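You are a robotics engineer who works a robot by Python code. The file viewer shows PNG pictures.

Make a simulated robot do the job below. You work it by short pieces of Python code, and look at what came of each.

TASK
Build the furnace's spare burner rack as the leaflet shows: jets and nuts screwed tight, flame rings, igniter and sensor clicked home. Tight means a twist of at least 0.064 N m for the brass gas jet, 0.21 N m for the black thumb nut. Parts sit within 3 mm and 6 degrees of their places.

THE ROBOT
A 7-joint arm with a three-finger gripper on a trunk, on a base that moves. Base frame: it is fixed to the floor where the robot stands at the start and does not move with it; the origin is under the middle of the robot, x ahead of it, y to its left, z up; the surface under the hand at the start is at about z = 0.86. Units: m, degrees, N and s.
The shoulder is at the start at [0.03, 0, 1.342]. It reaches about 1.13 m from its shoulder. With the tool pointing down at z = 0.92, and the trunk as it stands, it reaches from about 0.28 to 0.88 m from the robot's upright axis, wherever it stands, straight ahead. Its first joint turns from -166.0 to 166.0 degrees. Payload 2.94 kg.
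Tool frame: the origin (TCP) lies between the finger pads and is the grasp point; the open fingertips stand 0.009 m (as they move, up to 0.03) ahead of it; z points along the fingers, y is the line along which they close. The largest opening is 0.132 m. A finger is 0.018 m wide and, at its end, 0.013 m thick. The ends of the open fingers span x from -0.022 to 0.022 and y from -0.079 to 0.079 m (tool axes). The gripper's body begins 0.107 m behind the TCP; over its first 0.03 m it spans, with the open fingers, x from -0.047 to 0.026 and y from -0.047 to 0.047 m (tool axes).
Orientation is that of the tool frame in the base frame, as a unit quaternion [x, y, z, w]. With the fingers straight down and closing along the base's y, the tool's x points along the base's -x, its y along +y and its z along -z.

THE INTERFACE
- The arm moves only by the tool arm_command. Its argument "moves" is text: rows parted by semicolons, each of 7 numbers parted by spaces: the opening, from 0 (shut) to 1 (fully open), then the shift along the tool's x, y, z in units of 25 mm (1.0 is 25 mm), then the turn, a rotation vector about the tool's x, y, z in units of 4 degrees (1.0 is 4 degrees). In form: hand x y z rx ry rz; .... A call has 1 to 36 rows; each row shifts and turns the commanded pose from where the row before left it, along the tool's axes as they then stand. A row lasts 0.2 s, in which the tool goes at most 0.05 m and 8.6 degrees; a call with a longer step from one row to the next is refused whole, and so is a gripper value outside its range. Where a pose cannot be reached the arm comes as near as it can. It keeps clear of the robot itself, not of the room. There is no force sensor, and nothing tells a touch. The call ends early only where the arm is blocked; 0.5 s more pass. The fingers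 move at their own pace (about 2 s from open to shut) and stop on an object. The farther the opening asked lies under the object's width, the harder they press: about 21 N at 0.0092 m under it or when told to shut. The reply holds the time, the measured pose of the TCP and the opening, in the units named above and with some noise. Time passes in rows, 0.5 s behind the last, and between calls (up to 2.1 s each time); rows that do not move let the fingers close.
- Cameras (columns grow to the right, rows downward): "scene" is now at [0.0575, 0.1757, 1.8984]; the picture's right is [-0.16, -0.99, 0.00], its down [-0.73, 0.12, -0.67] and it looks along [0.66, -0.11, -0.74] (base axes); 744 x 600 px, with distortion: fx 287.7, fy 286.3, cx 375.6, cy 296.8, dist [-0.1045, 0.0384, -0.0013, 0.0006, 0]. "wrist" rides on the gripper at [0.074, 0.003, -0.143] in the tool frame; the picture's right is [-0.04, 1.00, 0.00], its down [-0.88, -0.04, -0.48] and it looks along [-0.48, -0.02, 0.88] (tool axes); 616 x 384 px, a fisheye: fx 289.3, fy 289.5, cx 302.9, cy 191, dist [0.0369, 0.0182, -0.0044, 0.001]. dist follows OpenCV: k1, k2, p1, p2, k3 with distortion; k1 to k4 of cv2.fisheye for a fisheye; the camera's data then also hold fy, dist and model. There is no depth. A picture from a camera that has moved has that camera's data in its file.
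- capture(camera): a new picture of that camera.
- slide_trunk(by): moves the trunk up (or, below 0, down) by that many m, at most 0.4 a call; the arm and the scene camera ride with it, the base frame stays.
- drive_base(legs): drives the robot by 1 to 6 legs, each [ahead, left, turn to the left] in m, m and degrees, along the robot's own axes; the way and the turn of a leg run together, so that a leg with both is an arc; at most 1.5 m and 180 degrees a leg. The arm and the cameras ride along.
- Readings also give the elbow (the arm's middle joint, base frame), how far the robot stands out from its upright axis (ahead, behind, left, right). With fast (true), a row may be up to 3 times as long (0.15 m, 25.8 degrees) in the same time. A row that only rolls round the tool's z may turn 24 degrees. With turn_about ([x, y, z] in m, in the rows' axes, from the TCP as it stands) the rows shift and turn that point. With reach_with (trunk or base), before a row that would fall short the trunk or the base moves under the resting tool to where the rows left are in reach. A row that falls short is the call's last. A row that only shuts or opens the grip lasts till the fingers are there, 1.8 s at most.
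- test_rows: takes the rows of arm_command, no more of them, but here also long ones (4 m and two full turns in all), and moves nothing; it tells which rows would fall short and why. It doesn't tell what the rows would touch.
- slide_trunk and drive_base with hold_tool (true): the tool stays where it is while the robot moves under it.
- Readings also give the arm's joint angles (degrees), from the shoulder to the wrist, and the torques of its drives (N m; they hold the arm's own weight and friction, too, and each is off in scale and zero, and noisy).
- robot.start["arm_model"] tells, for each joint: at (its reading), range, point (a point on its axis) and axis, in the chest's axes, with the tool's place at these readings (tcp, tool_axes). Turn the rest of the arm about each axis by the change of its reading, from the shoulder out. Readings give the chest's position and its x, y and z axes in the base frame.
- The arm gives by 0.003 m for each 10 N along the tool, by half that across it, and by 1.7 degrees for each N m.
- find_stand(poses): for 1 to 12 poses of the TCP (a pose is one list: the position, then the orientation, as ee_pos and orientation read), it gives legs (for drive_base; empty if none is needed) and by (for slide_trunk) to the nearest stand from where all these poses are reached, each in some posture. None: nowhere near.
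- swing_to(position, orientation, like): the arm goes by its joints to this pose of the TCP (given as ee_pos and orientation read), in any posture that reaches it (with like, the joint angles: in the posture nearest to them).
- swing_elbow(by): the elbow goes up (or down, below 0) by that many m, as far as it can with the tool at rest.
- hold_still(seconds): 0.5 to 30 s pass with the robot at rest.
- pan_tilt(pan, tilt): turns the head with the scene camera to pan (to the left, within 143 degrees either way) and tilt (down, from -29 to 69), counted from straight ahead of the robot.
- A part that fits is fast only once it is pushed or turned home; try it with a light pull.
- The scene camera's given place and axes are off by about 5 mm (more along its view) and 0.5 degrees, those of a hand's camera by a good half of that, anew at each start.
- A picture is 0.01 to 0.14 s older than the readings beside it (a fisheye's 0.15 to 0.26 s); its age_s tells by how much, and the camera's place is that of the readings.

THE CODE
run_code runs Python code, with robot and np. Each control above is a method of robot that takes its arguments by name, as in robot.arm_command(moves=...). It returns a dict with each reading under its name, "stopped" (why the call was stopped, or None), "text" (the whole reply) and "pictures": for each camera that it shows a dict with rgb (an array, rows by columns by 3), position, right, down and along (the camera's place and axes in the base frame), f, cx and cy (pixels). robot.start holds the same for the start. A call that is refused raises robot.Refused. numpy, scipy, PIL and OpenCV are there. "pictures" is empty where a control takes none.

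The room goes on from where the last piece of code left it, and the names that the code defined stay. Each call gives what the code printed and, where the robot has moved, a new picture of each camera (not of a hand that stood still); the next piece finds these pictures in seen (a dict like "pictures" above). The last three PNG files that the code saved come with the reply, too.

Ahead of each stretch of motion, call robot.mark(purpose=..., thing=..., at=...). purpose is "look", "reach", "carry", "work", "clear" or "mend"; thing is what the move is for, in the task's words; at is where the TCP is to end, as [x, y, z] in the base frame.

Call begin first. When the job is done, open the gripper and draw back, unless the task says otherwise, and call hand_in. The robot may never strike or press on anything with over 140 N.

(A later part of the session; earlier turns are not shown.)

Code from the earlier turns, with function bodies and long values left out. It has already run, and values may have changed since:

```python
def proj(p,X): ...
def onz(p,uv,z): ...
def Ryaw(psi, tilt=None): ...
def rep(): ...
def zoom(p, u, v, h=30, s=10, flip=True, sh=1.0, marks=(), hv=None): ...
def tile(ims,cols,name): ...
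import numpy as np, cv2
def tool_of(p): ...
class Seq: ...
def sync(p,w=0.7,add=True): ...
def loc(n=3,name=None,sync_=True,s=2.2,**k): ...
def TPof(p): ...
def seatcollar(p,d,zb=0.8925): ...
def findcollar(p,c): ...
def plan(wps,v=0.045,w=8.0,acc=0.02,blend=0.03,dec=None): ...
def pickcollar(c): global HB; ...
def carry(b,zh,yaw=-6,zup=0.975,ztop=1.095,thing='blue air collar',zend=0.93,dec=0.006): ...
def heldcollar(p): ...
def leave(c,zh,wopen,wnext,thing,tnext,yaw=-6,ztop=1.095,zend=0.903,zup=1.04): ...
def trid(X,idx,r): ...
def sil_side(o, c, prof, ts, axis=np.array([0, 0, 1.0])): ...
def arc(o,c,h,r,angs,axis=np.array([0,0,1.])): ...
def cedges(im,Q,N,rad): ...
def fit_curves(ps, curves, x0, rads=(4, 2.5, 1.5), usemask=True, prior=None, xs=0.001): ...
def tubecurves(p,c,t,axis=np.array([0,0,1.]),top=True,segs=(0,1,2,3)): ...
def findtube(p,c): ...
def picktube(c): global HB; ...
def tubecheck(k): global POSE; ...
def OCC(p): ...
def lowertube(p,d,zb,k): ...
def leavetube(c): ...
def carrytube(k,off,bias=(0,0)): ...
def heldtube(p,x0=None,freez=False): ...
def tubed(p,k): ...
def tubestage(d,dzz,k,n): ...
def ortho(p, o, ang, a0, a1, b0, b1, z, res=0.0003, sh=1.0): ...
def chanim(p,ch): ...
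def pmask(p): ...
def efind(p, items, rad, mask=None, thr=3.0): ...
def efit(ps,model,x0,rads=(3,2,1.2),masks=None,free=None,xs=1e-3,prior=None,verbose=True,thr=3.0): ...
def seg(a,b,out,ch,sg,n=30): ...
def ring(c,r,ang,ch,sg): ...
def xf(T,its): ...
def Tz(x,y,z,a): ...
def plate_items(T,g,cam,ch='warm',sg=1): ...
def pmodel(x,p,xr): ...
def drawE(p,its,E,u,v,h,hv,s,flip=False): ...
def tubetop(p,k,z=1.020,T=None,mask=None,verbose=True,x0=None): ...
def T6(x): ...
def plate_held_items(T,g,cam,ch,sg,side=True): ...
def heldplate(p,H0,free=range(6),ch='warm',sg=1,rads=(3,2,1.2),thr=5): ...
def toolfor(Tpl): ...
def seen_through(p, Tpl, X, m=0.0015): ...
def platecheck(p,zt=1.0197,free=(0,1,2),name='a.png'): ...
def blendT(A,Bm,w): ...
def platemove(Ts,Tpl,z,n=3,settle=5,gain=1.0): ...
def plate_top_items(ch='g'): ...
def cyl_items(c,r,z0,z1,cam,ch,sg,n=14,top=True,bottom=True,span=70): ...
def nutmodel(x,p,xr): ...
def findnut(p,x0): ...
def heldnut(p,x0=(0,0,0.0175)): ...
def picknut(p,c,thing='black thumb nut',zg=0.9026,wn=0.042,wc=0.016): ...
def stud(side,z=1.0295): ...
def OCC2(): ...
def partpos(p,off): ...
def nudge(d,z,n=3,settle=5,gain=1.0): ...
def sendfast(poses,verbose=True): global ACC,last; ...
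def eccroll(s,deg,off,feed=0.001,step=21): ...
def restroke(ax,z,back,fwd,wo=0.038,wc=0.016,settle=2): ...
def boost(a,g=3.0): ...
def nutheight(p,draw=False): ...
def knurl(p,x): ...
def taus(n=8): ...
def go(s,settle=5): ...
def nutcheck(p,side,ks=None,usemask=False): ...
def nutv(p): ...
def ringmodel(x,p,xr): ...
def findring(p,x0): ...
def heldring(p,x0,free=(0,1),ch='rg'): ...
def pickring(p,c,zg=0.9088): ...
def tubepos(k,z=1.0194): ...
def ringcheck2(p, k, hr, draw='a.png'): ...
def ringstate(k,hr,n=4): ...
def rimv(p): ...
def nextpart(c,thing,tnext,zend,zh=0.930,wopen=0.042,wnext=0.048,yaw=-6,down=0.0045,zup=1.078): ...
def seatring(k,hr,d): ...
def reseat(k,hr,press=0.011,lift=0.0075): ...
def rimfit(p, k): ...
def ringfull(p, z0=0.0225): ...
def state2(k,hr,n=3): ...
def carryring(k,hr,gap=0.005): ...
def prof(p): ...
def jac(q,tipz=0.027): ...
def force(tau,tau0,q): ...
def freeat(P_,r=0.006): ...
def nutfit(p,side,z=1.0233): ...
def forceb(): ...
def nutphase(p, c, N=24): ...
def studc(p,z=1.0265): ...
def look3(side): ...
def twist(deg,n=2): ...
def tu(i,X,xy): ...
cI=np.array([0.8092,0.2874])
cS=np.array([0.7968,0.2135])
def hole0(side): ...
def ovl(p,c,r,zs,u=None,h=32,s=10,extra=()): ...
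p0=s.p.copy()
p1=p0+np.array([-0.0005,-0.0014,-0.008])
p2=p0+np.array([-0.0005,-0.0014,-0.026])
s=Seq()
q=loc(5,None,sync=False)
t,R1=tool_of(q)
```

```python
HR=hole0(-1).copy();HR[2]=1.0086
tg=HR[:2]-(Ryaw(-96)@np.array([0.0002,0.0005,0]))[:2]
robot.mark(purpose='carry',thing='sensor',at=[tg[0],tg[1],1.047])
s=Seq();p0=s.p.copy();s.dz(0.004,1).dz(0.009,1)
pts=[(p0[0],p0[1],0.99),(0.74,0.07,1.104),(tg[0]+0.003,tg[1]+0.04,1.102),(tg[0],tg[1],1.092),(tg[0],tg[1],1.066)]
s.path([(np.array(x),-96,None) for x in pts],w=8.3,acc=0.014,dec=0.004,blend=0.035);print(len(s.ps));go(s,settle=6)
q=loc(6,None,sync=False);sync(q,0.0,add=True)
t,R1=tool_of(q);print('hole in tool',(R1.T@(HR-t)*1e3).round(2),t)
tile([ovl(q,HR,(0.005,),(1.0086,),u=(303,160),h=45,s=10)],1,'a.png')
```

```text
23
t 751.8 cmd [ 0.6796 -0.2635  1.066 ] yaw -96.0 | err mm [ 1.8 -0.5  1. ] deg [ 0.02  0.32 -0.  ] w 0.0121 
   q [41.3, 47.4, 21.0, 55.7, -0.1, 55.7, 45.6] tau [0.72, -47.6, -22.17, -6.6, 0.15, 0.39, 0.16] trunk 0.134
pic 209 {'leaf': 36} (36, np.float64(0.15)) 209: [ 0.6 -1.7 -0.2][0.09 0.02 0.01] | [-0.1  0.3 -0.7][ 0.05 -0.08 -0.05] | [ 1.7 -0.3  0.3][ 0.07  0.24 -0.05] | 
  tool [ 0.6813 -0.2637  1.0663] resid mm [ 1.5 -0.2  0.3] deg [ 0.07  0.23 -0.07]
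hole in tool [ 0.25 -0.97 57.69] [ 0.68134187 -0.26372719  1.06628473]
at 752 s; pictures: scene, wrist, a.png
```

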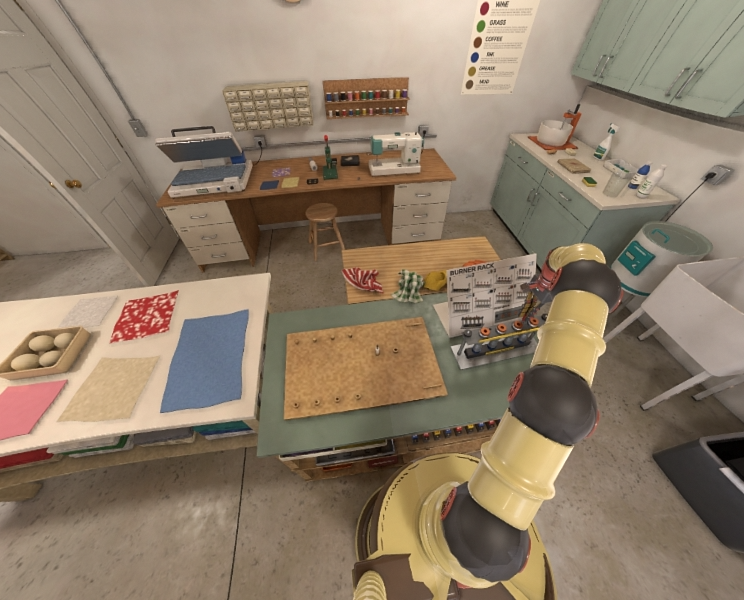

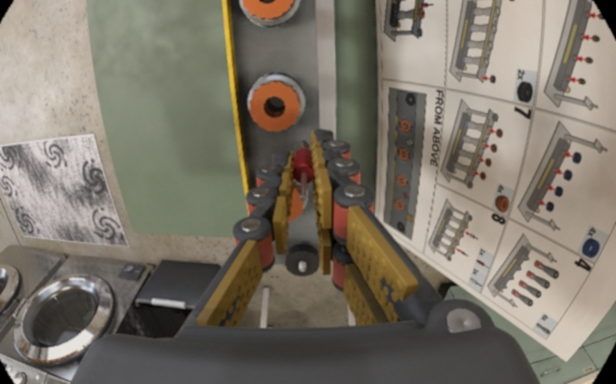

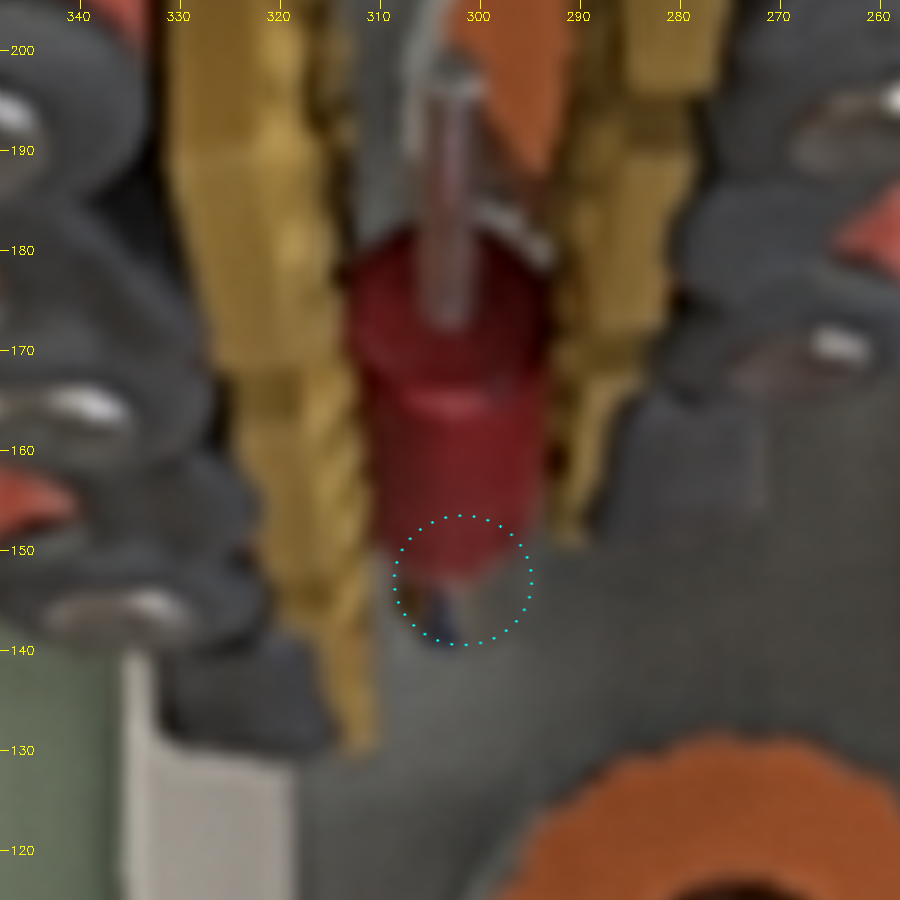

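```python
T_=TPof(q);T_['rgb']=q['rgb']
def ontz(uv,z): return onz(T_,np.array([uv],float),z)[0]
print('tip',ontz((303,197.3),-0.017)*1e3,'top',ontz((303,173.0),0.0108)*1e3,'bottom near edge',ontz((302.6,146.3),0.0383)*1e3)
an=np.arange(0,360,12)
def tmk(c,r,z,col=(0,255,255)): return (proj(T_,ring((c[0],c[1],z),r,an,'g',0)[0]),col)
c=(0.0006,0.0002)
qq=dict(q);qq['f32']=np.clip(q['f32']*1.8,0,255)
a=zoom(qq,303,168,36,12,marks=[tmk(c,0.006,0.0108),tmk(c,0.006,0.0383),tmk(c,0.0045,0.047,(255,255,0)),(proj(q,ring(HR,0.0051,an,'g',0)[0]),(255,0,255))],hv=40)
b=zoom(qq,303,168,36,12,hv=40)
tile([a,b],2,'a.png')
# rings as a check of the localisation
an2=np.arange(0,360,8)
mk=[(proj(q,ring(tubepos(k)[:2].tolist()+[1.0297],0.006,an2,'g',0)[0]),(0,255,255)) for k in range(4)]+[(proj(q,ring(tubepos(k)[:2].tolist()+[1.0194],0.0188,an2,'g',0)[0]),(0,255,0)) for k in range(4)]
tile([zoom(q,277,103,40,10,marks=mk)],1,'b.png')
```

```text
tip [  0.71099466   0.12051004 -17.        ] top [ 1.07389129  0.07724003 10.8       ] bottom near edge [ 7.68401423  0.0444751  38.3       ]
at 752 s; pictures: a.png, b.png
```

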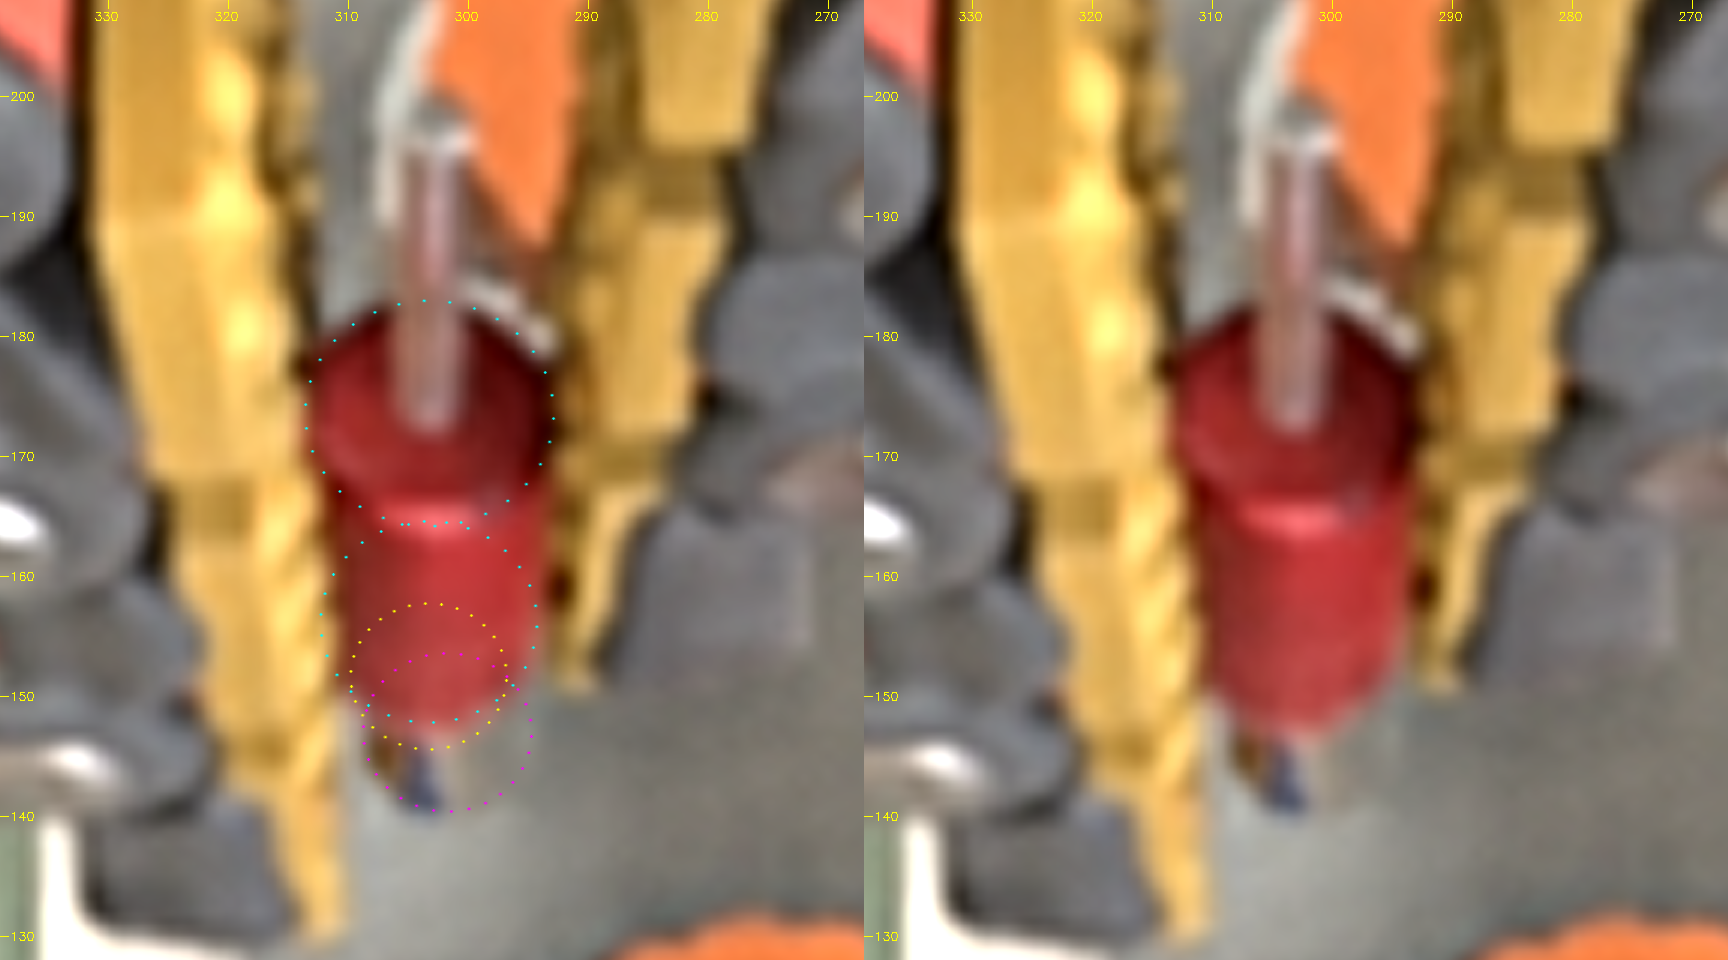

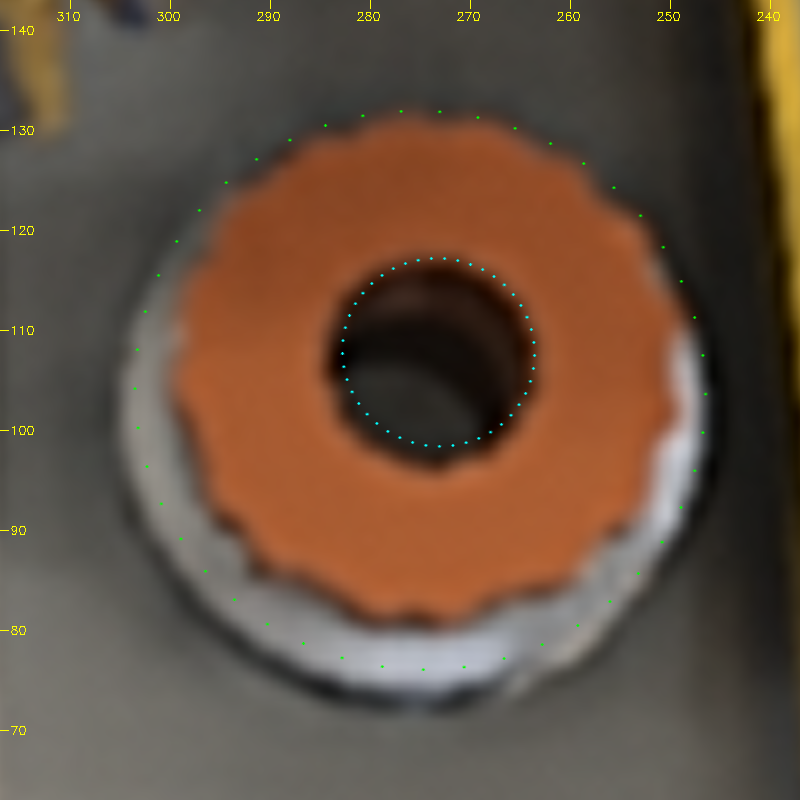

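```python
def holeview(q,H,c,r,zt,zb,name='a.png'):
    T_=TPof(q);an=np.arange(0,360,12)
    tm=lambda rr,z,col:(proj(T_,ring((c[0],c[1],z),rr,an,'g',0)[0]),col)
    qq=dict(q);qq['f32']=np.clip(q['f32']*1.8,0,255)
    a=zoom(qq,303,165,26,12,marks=[tm(r,zt,(0,255,255)),tm(r,zb,(0,255,255)),tm(0.0045,zb+0.009,(255,255,0)),(proj(q,ring(H,0.0051,an,'g',0)[0]),(255,0,255))],hv=40)
    tile([a,zoom(qq,303,165,26,12,hv=40)],2,name)
    t,R1=tool_of(q);print('hole in tool',(R1.T@(H-t)*1e3).round(2),'tcp',t.round(4))
nudge((0.0001,0.0),-0.0065,n=3,settle=4)
q=loc(6,None,sync=False)
holeview(q,HR,(0.0007,0.00015),0.006,0.0108,0.0383)
```

```text
t 753.3 cmd [ 0.6799 -0.2635  1.0595] yaw -96.0 | err mm [-0.3 -0.8  0.2] deg [ 0.02  0.31 -0.01] w 0.0121 
   q [41.4, 47.9, 21.2, 55.6, -0.1, 55.1, 45.5] tau [0.98, -47.9, -22.36, -6.86, 0.12, 0.27, 0.22] trunk 0.134
pic 210 {'leaf': 34} (34, np.float64(0.13)) 210: [1.6 0.2 0.6][ 0.05 -0.01  0.03] | [ 1.   1.6 -0.8][ 0.05 -0.05 -0.05] | [ 0.7  0.8 -0.6][ 0.07  0.26 -0.06] | 
hole in tool [-0.67 -0.18 50.29] tcp [ 0.6806 -0.2627  1.0589]
at 753 s; pictures: scene, wrist, a.png
```

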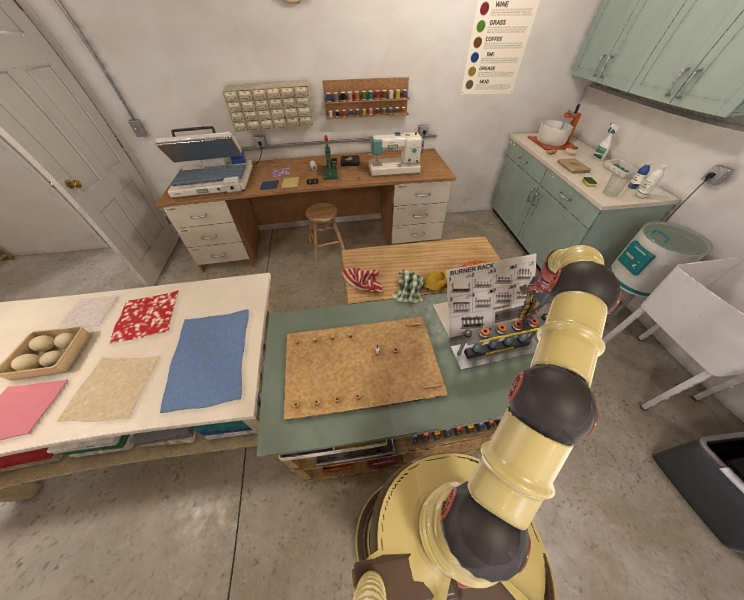

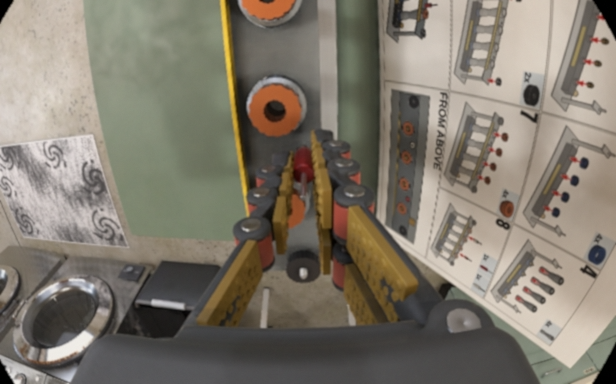

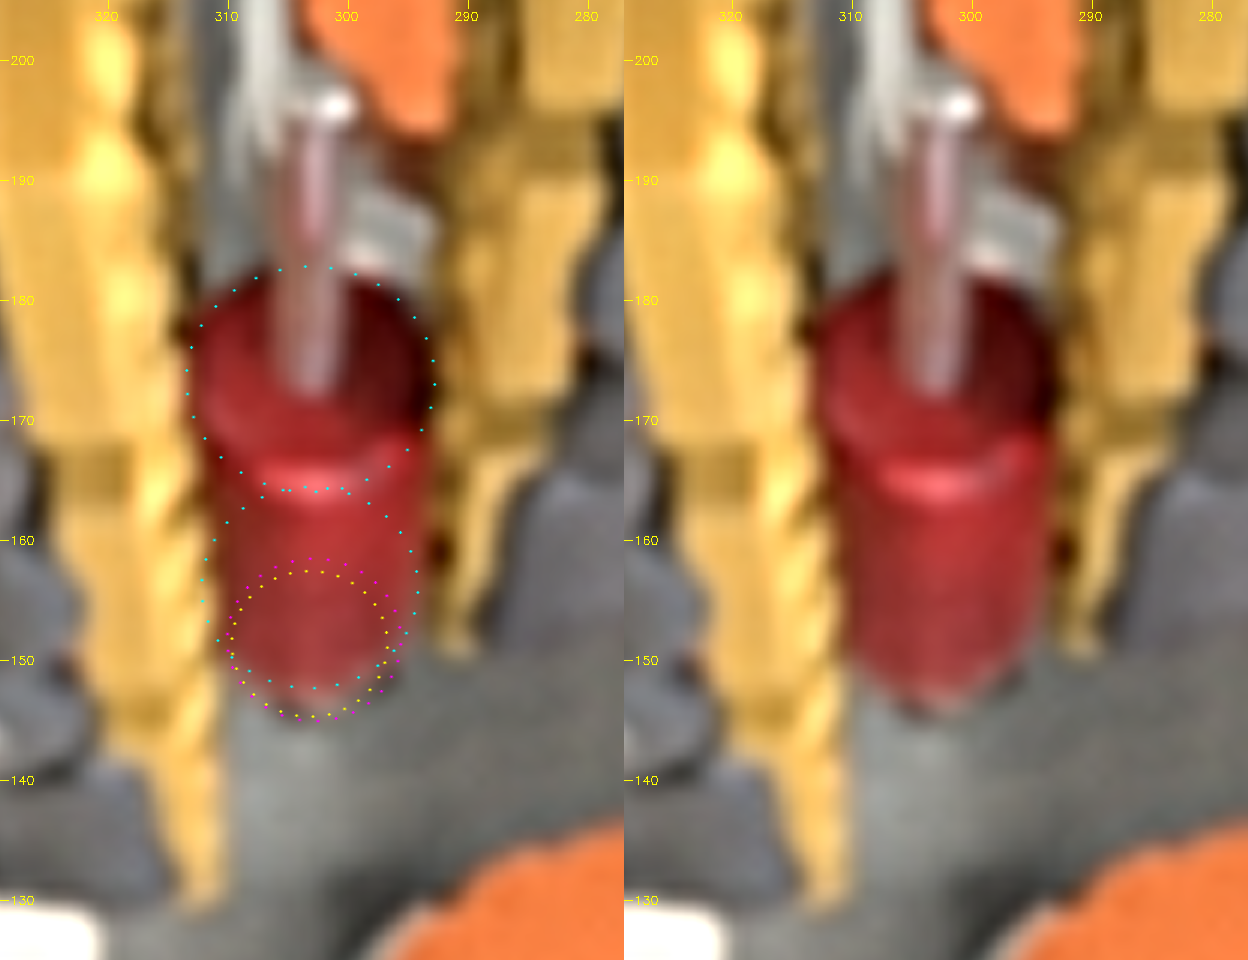

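```python
robot.mark(purpose='work',thing='sensor',at=[HR[0],HR[1],1.047])
TAU0=np.array([0.85,-47.8,-22.3,-6.7,0.13,0.3,0.16])
s=Seq();p0=s.p.copy()
for g,z in ((1,-0.0005),(1,-0.0015),(1,-0.003),(1,-0.005),(1,-0.007),(1,-0.009)):
    s.p=p0+np.array([-0.00035*g,-0.0008*g,z]);s.add()
s.run(settle=3)
q=loc(6,None,sync=False);print('F',forceb().round(1))
holeview(q,HR,(0.0007,0.00015),0.006,0.0108,0.0383)
```

```text
t 755.2 cmd [ 0.6796 -0.2643  1.0505] yaw -96.0 | err mm [ 0.3  0.5 -0. ] deg [ 0.02  0.31 -0.01] w 0.0121 
   q [41.4, 48.5, 21.4, 55.4, -0.1, 54.5, 45.4] tau [0.68, -48.11, -22.73, -6.71, 0.07, 0.45, 0.11] trunk 0.134
pic 211 {'leaf': 33} (33, np.float64(0.11)) 211: [ 1.7  0.  -0. ][0.03 0.06 0.18] | [ 0.   0.2 -1. ][ 0.08 -0.08  0.  ] | [ 0.3  0.7 -1. ][ 0.1   0.23 -0.01] | 
F [-0.4  0.3  0.9]
hole in tool [ 0.29  0.41 40.93] tcp [ 0.6799 -0.2636  1.0495]
at 755 s; pictures: scene, wrist, a.png
```

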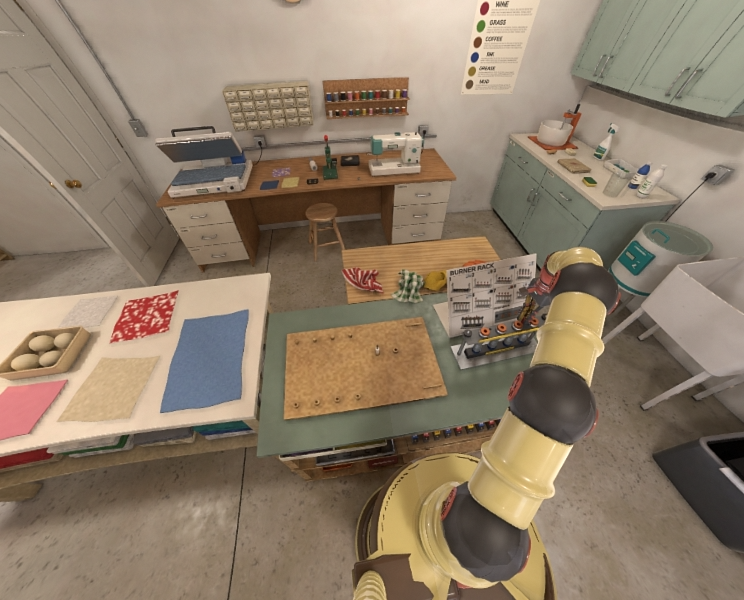

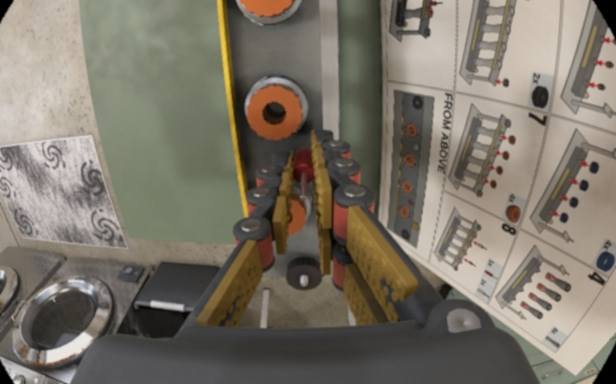

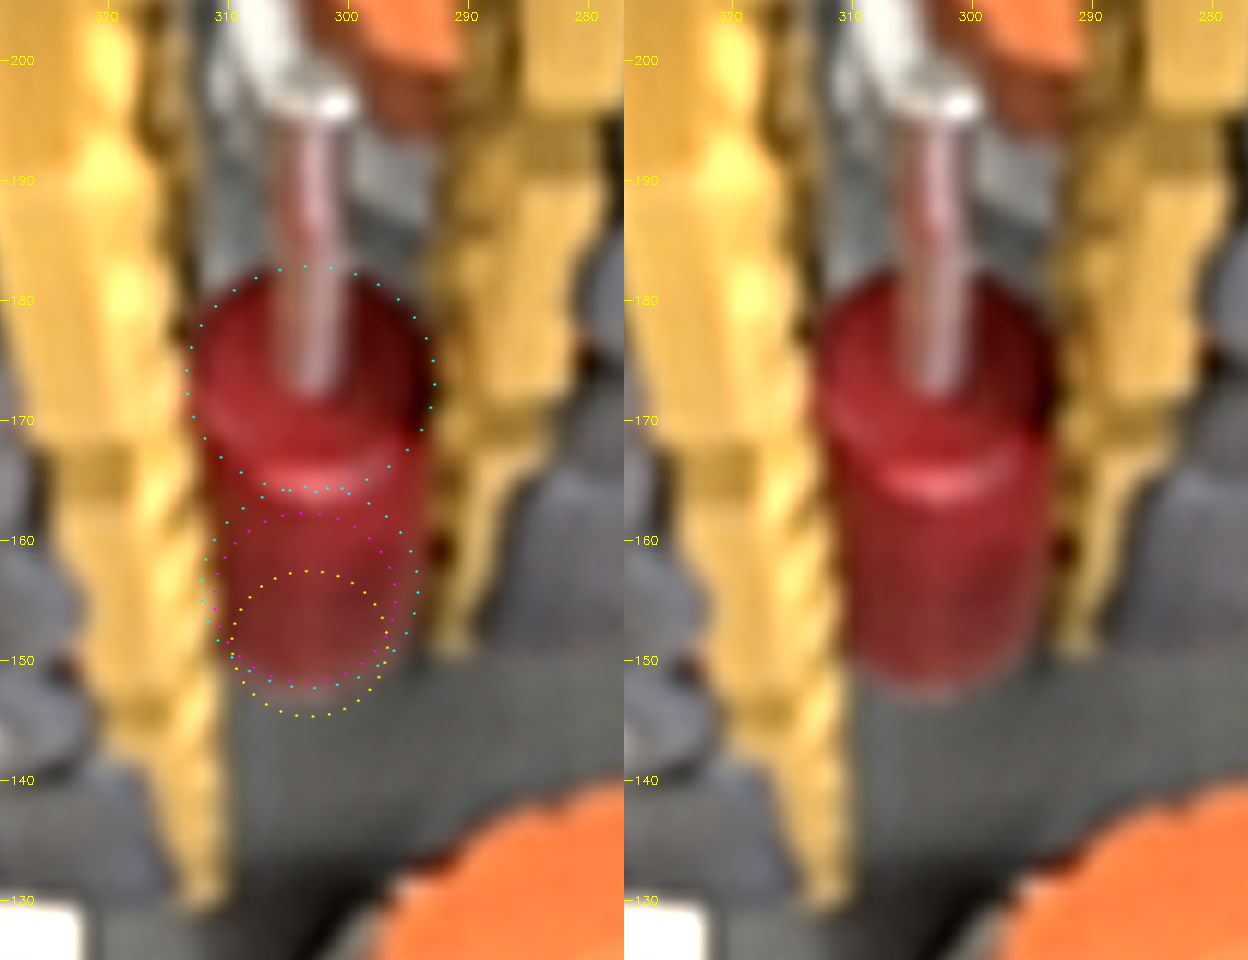

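```python
radR=np.array([HR[0]-0.1955,HR[1]-0.3195,0]);radR/=np.linalg.norm(radR)
s=Seq();pS=s.p.copy();zc=pS[2]-0.002
for z in (-0.002,-0.004,-0.006,-0.008,-0.0105):
    s.p=pS+np.array([0,0,z]);s.p=s.p-radR*0.2*max(0,zc-s.p[2]);s.add()
s.run(settle=2)
q=loc(6,None,sync=False);print('F',forceb().round(1))
holeview(q,HR,(0.0007,0.00015),0.006,0.0108,0.0383)
```

```text
t 756.7 cmd [ 0.6785 -0.263   1.04  ] yaw -96.0 | err mm [ 0.4 -1.8  6.4] deg [-0.07  0.23 -0.01] w 0.0121 
   q [41.4, 49.4, 21.2, 54.7, -0.2, 54.6, 45.6] tau [-0.58, -37.46, -16.95, -4.17, 0.37, -0.48, 0.23] trunk 0.134
pic 212 {'leaf': 33} (33, np.float64(0.13)) 212: [1.1 0.1 0.8][-0.02 -0.01  0.08] | [1.2 0.8 0.3][ 0.07  0.03 -0.01] | [ 1.6 -1.   6.6][-0.    0.26 -0.03] | 
F [  3.   -1.6 -12.7]
hole in tool [ 0.7   0.14 38.08] tcp [ 0.6801 -0.264   1.0467]
at 757 s; pictures: scene, wrist, a.png
```

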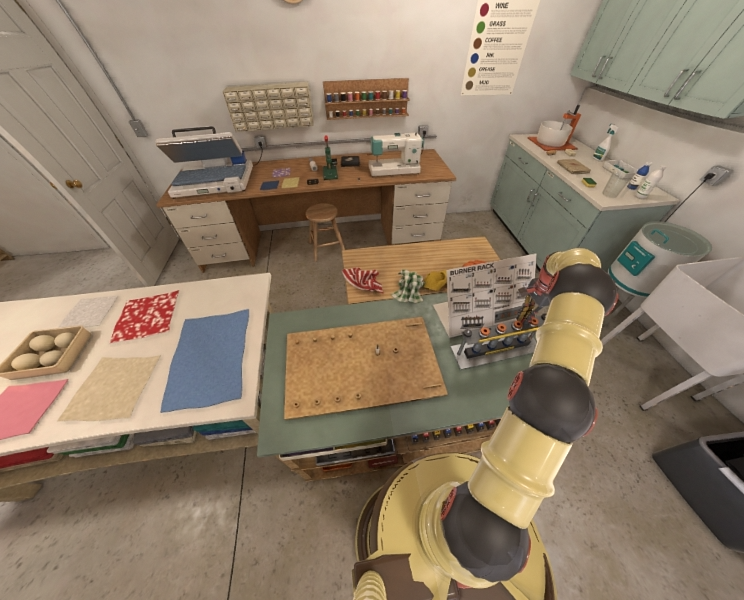

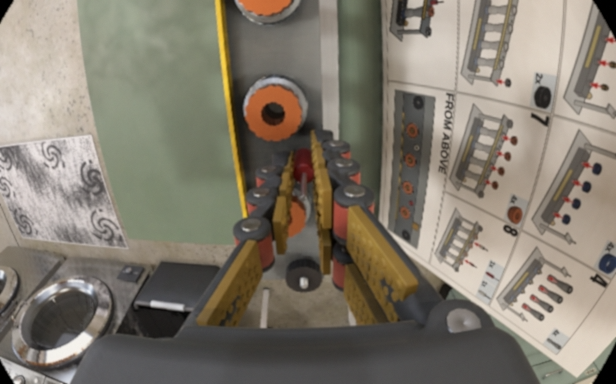

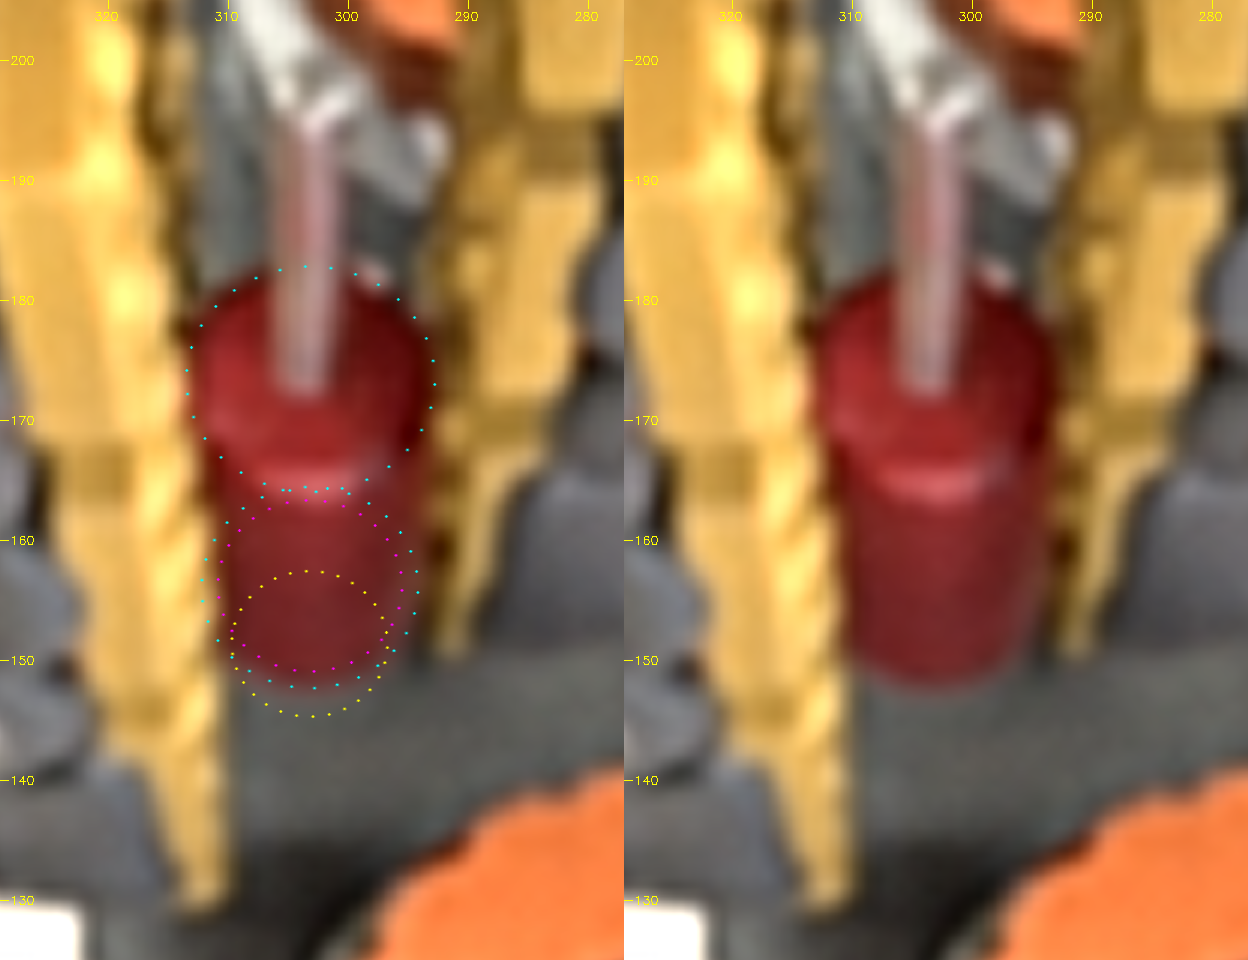

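```python
s=Seq();pP=s.p.copy()
s.p=np.array([0.5*(pP[0]+pS[0]),0.5*(pP[1]+pS[1]),1.044]);s.add()
s.p=np.array([pS[0],pS[1],1.0475]);s.add()
s.p=np.array([pS[0],pS[1],1.050])+radR*0.0004;s.add()
s.run(settle=2)
q=loc(6,None,sync=False);print('F',forceb().round(1))
holeview(q,HR,(0.0007,0.00015),0.006,0.0108,0.0383)
```

```text
t 757.8 cmd [ 0.6799 -0.2646  1.05  ] yaw -96.0 | err mm [-1.1 -0.3 -3.5] deg [ 0.01  0.15 -0.01] w 0.0121 
   q [41.5, 48.6, 21.5, 55.4, 0.0, 54.2, 45.4] tau [-0.56, -54.3, -25.05, -8.73, 0.4, -0.11, 0.25] trunk 0.134
pic 213 {'leaf': 33} (33, np.float64(0.13)) 213: [0.6 0.1 0.8][ 0.01 -0.02  0.06] | [1.3 0.9 0.1][0.12 0.06 0.02] | [ 0.3  0.6 -3.4][0.12 0.21 0.01] | 
F [1.6 0.2 5.6]
hole in tool [ 0.64  0.12 38.  ] tcp [ 0.6801 -0.264   1.0466]
at 758 s; pictures: scene, wrist, a.png
```

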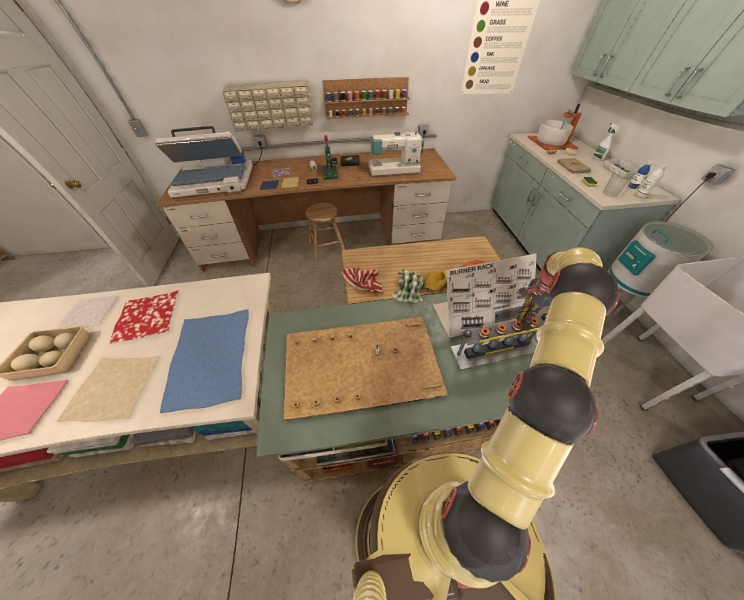

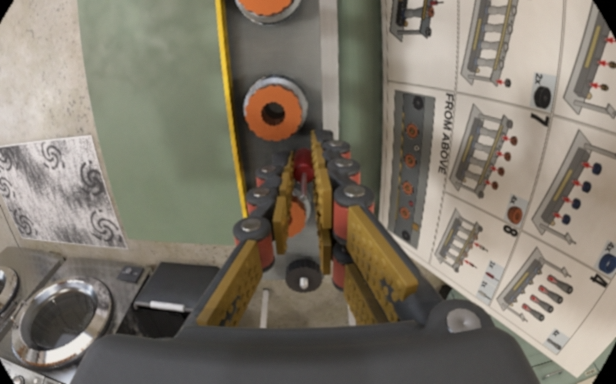

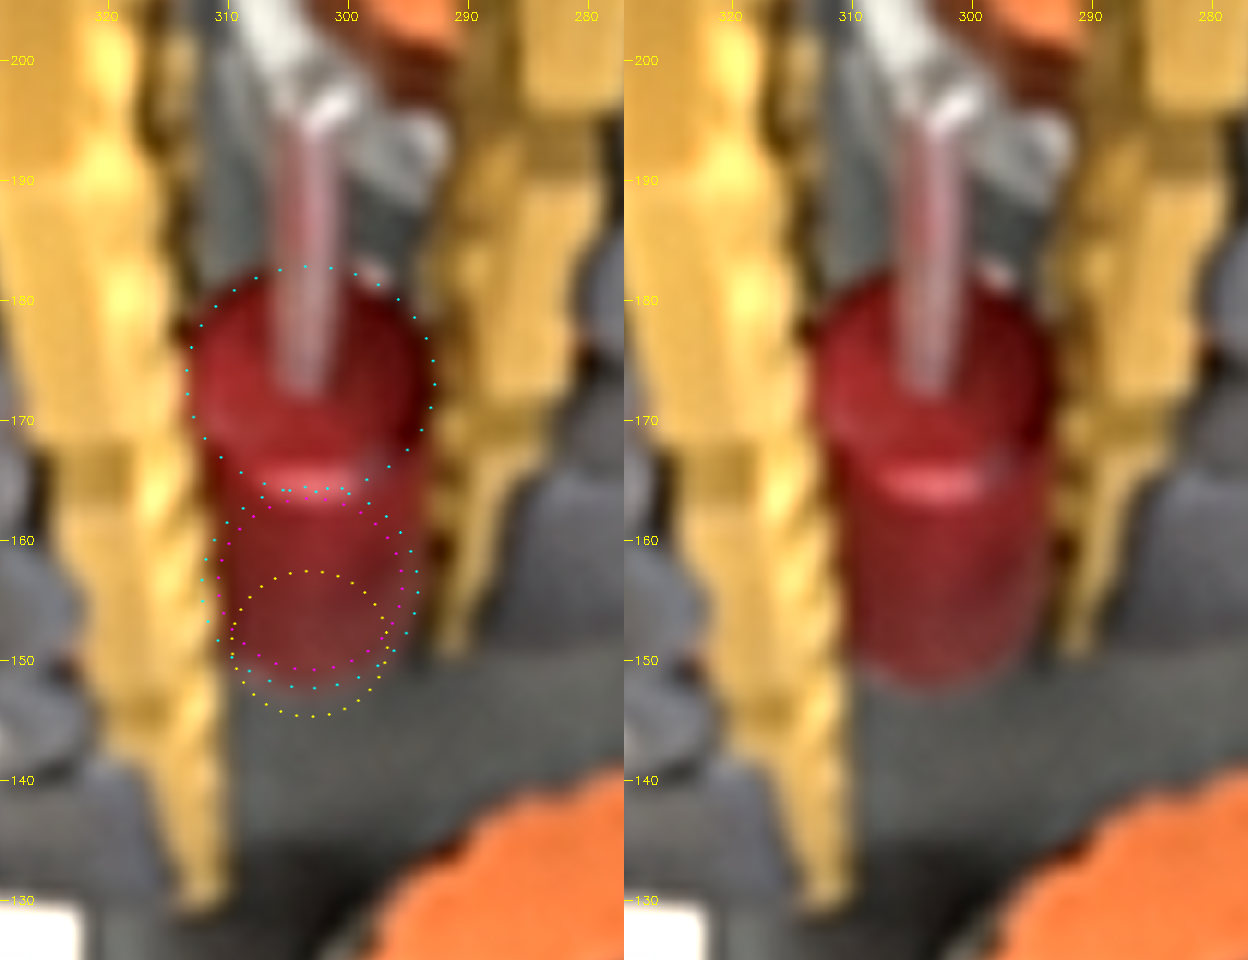

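```python
s=Seq();s.p=np.array([pS[0]+0.0001,pS[1],1.0468]);s.add()
b=s.p.copy()
robot.mark(purpose='clear',thing='sensor',at=[b[0],b[1],1.10])
s.grip(0.024)
s.path([((b[0],b[1],1.075),-96,0.024)],acc=0.012,dec=0.03)
n1=len(s.ps)
robot.mark(purpose='reach',thing='igniter',at=[cI[0],cI[1],0.92])
tI=cI-(Ryaw(-96)@np.array([0.0004,0.0004,0]))[:2]
s=Seq();s.p=b.copy();s.add();s.grip(0.024)
wp=[((b[0],b[1],1.092),-96,0.024),((b[0]+0.005,b[1]+0.045,1.104),-96,0.026),((0.745,0.09,1.09),-96,0.034),((tI[0],tI[1]-0.010,1.015),-96,0.034),((tI[0],tI[1],0.985),-96,0.034),((tI[0],tI[1],0.946),-96,0.034)]
s.path(wp,w=8.3,acc=0.012,dec=0.006,blend=0.025);print(len(s.ps));go(s,settle=6)
q=loc(5,None,sync=False);sync(q,0.0,add=True)
t,R1=tool_of(q);print('part in tool',(R1.T@(np.r_[cI,0.895]-t)*1e3).round(2),t)
tile([ovl(q,cI,(0.0105,0.007,0.007,0.002),(0.880,0.880,0.9077,0.935),h=36,s=9)],1,'a.png')
```

```text
23
t 764.7 cmd [0.8088 0.287  0.946 ] yaw -96.0 | err mm [-0.4 -0.2  0.9] deg [-0.17 -0.15 -0.  ] w 0.0339 
   q [-5.8, 35.7, 36.8, 76.5, -0.2, 30.6, 92.8] tau [0.88, -40.42, -18.67, -3.54, 0.11, 0.27, 0.17] trunk 0.134
pic 214 {'board': 16} (16, np.float64(0.44)) 214: [2.  2.1 1. ][ 0.05  0.02 -0.1 ] | [ 1.   1.5 -0.9][ 0.06  0.11 -0.21] | [0.7 1.2 0. ][-0.11 -0.04 -0.21] | 
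  tool [0.8094 0.2883 0.946 ] resid mm [0.6 1.1 0. ] deg [-0.11 -0.04 -0.21]
part in tool [-0.77 -0.17 51.01] [0.80941247 0.28825055 0.94600743]
at 765 s; pictures: scene, wrist, a.png
```

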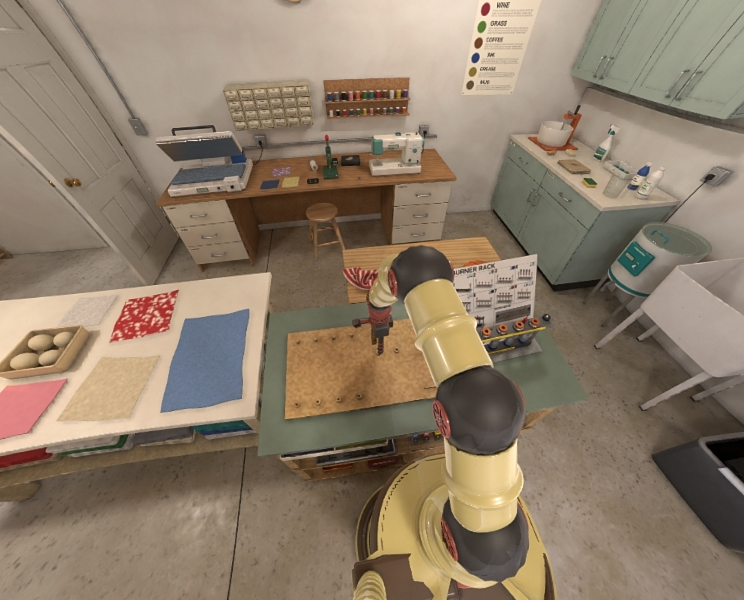

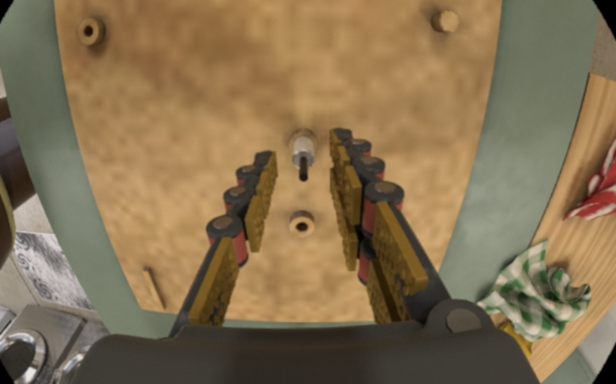

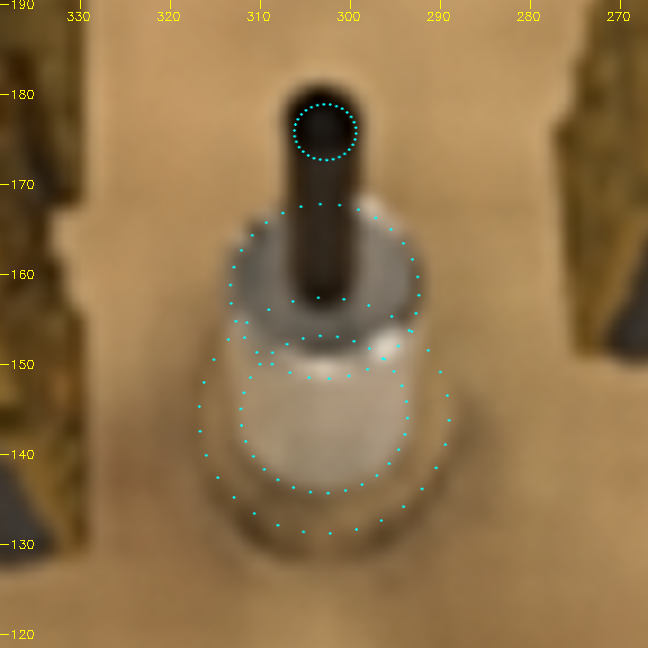

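```python
s=Seq();p0=s.p.copy()
p1=p0+np.array([-0.0003,-0.0002,-0.008]);p2=p0+np.array([-0.0003,-0.0002,-0.026])
s.path([(p1,-96,0.031),(p2,-96,0.025)],acc=0.007,dec=0.005,blend=0.004);s.add();s.grip(0.0);go(s,settle=3)
q=loc(5,None,sync=False);qI=q
t,R1=tool_of(q);print('part in tool',(R1.T@(np.r_[cI,0.895]-t)*1e3).round(2),t)
sc=robot.capture(camera='scene')['pictures']['scene']
tile([ovl(q,cI,(0.0105,0.007,0.007,0.002),(0.880,0.880,0.9077,0.935),h=36,s=9),zoom(sc,520,325,36,9,flip=False)],2,'a.png')
```

```text
t 767.5 cmd [0.8085 0.2869 0.92  ] yaw -96.0 | err mm [ 1.6 -0.5 -1. ] deg [-0.25 -0.07 -0.  ] w 0.0146 
   q [-5.8, 38.8, 37.1, 74.6, -0.4, 29.2, 92.9] tau [0.86, -41.63, -18.86, -3.6, 0.16, 0.27, 0.13] trunk 0.134
pic 215 {'board': 18} (18, np.float64(0.4)) 215: [ 1.6 -0.5  1.2][-0.06  0.04  0.06] | [-0.2 -0.3 -0.4][ 0.06  0.26 -0.14] | [ 1.4 -0.8 -1.4][-0.19  0.19 -0.14] | 
part in tool [ 1.35 -0.74 23.62] [0.80986757 0.28605795 0.9186202 ]
at 768 s; pictures: scene, wrist, a.png
```

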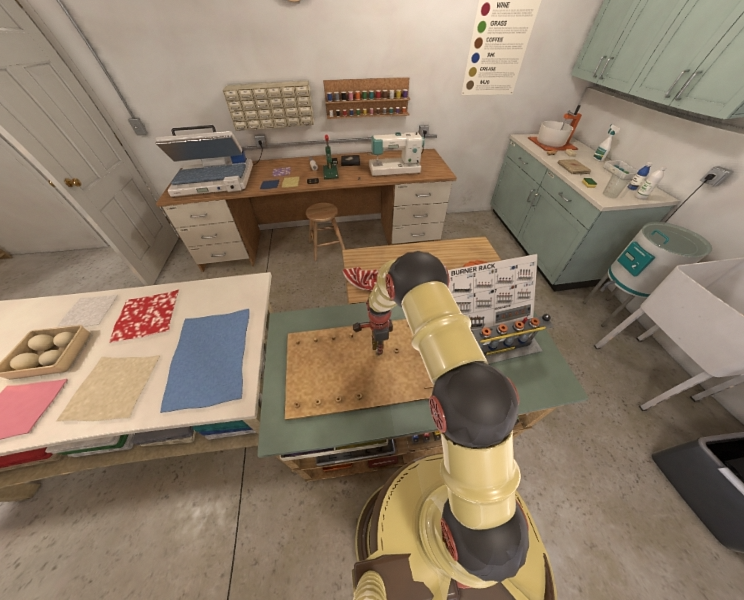

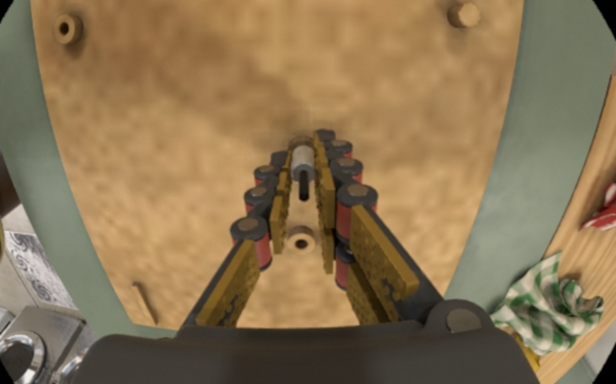

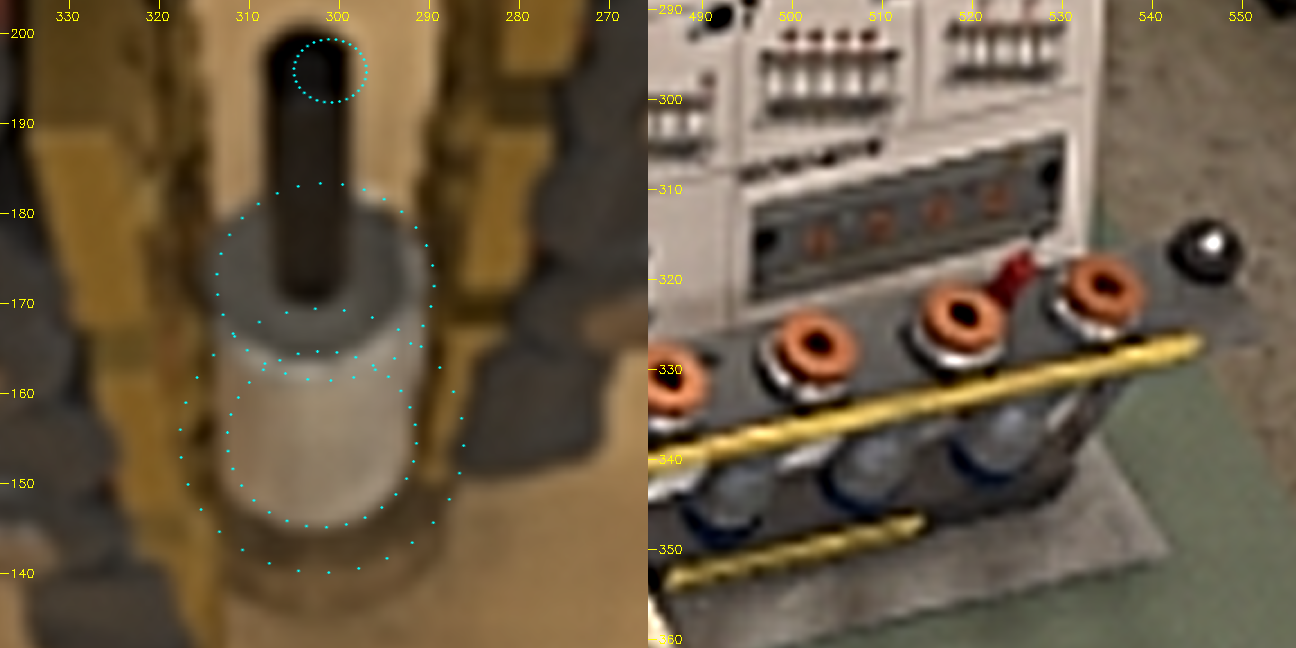

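```python
HL=hole0(1).copy();HL[2]=1.0086
tg=HL[:2]-(Ryaw(-96)@np.array([0.0011,0.0001,0]))[:2]+np.array([-0.0003,-0.0002])
robot.mark(purpose='carry',thing='igniter',at=[tg[0],tg[1],1.047])
s=Seq();p0=s.p.copy();s.dz(0.004,1).dz(0.009,1)
pts=[(p0[0],p0[1],0.99),(0.745,0.08,1.104),(tg[0]+0.006,tg[1]+0.04,1.102),(tg[0],tg[1],1.092),(tg[0],tg[1],1.066)]
s.path([(np.array(x),-96,None) for x in pts],w=8.3,acc=0.014,dec=0.004,blend=0.035);print(len(s.ps));go(s,settle=6)
q=loc(6,None,sync=False);sync(q,0.0,add=True)
holeview(q,HL,(0.0011,0.0001),0.0072,0.0109,0.0386)
```

```text
22
t 773.9 cmd [ 0.6945 -0.1254  1.066 ] yaw -96.0 | err mm [-0.3 -0.9 -0.7] deg [-0.25 -0.07 -0.  ] w 0.0146 
   q [32.9, 33.0, 29.3, 72.2, -0.1, 45.1, 54.0] tau [1.02, -42.0, -20.42, -5.21, 0.11, 0.35, 0.15] trunk 0.134
pic 216 {'leaf': 37} (37, np.float64(0.15)) 216: [ 1.5 -0.9  1.4][-0.12 -0.13  0.14] | [ 0.5 -0.1 -0.9][ 0.02 -0.02 -0.05] | [ 0.2 -1.  -1.6][-0.23 -0.09 -0.05] | 
  tool [ 0.6947 -0.1264  1.0644] resid mm [ 0.2 -0.9 -1.5] deg [-0.23 -0.08 -0.06]
hole in tool [ 2.500e+00 -3.000e-02  5.576e+01] tcp [ 0.6947 -0.1264  1.0644]
at 774 s; pictures: scene, wrist, a.png
```

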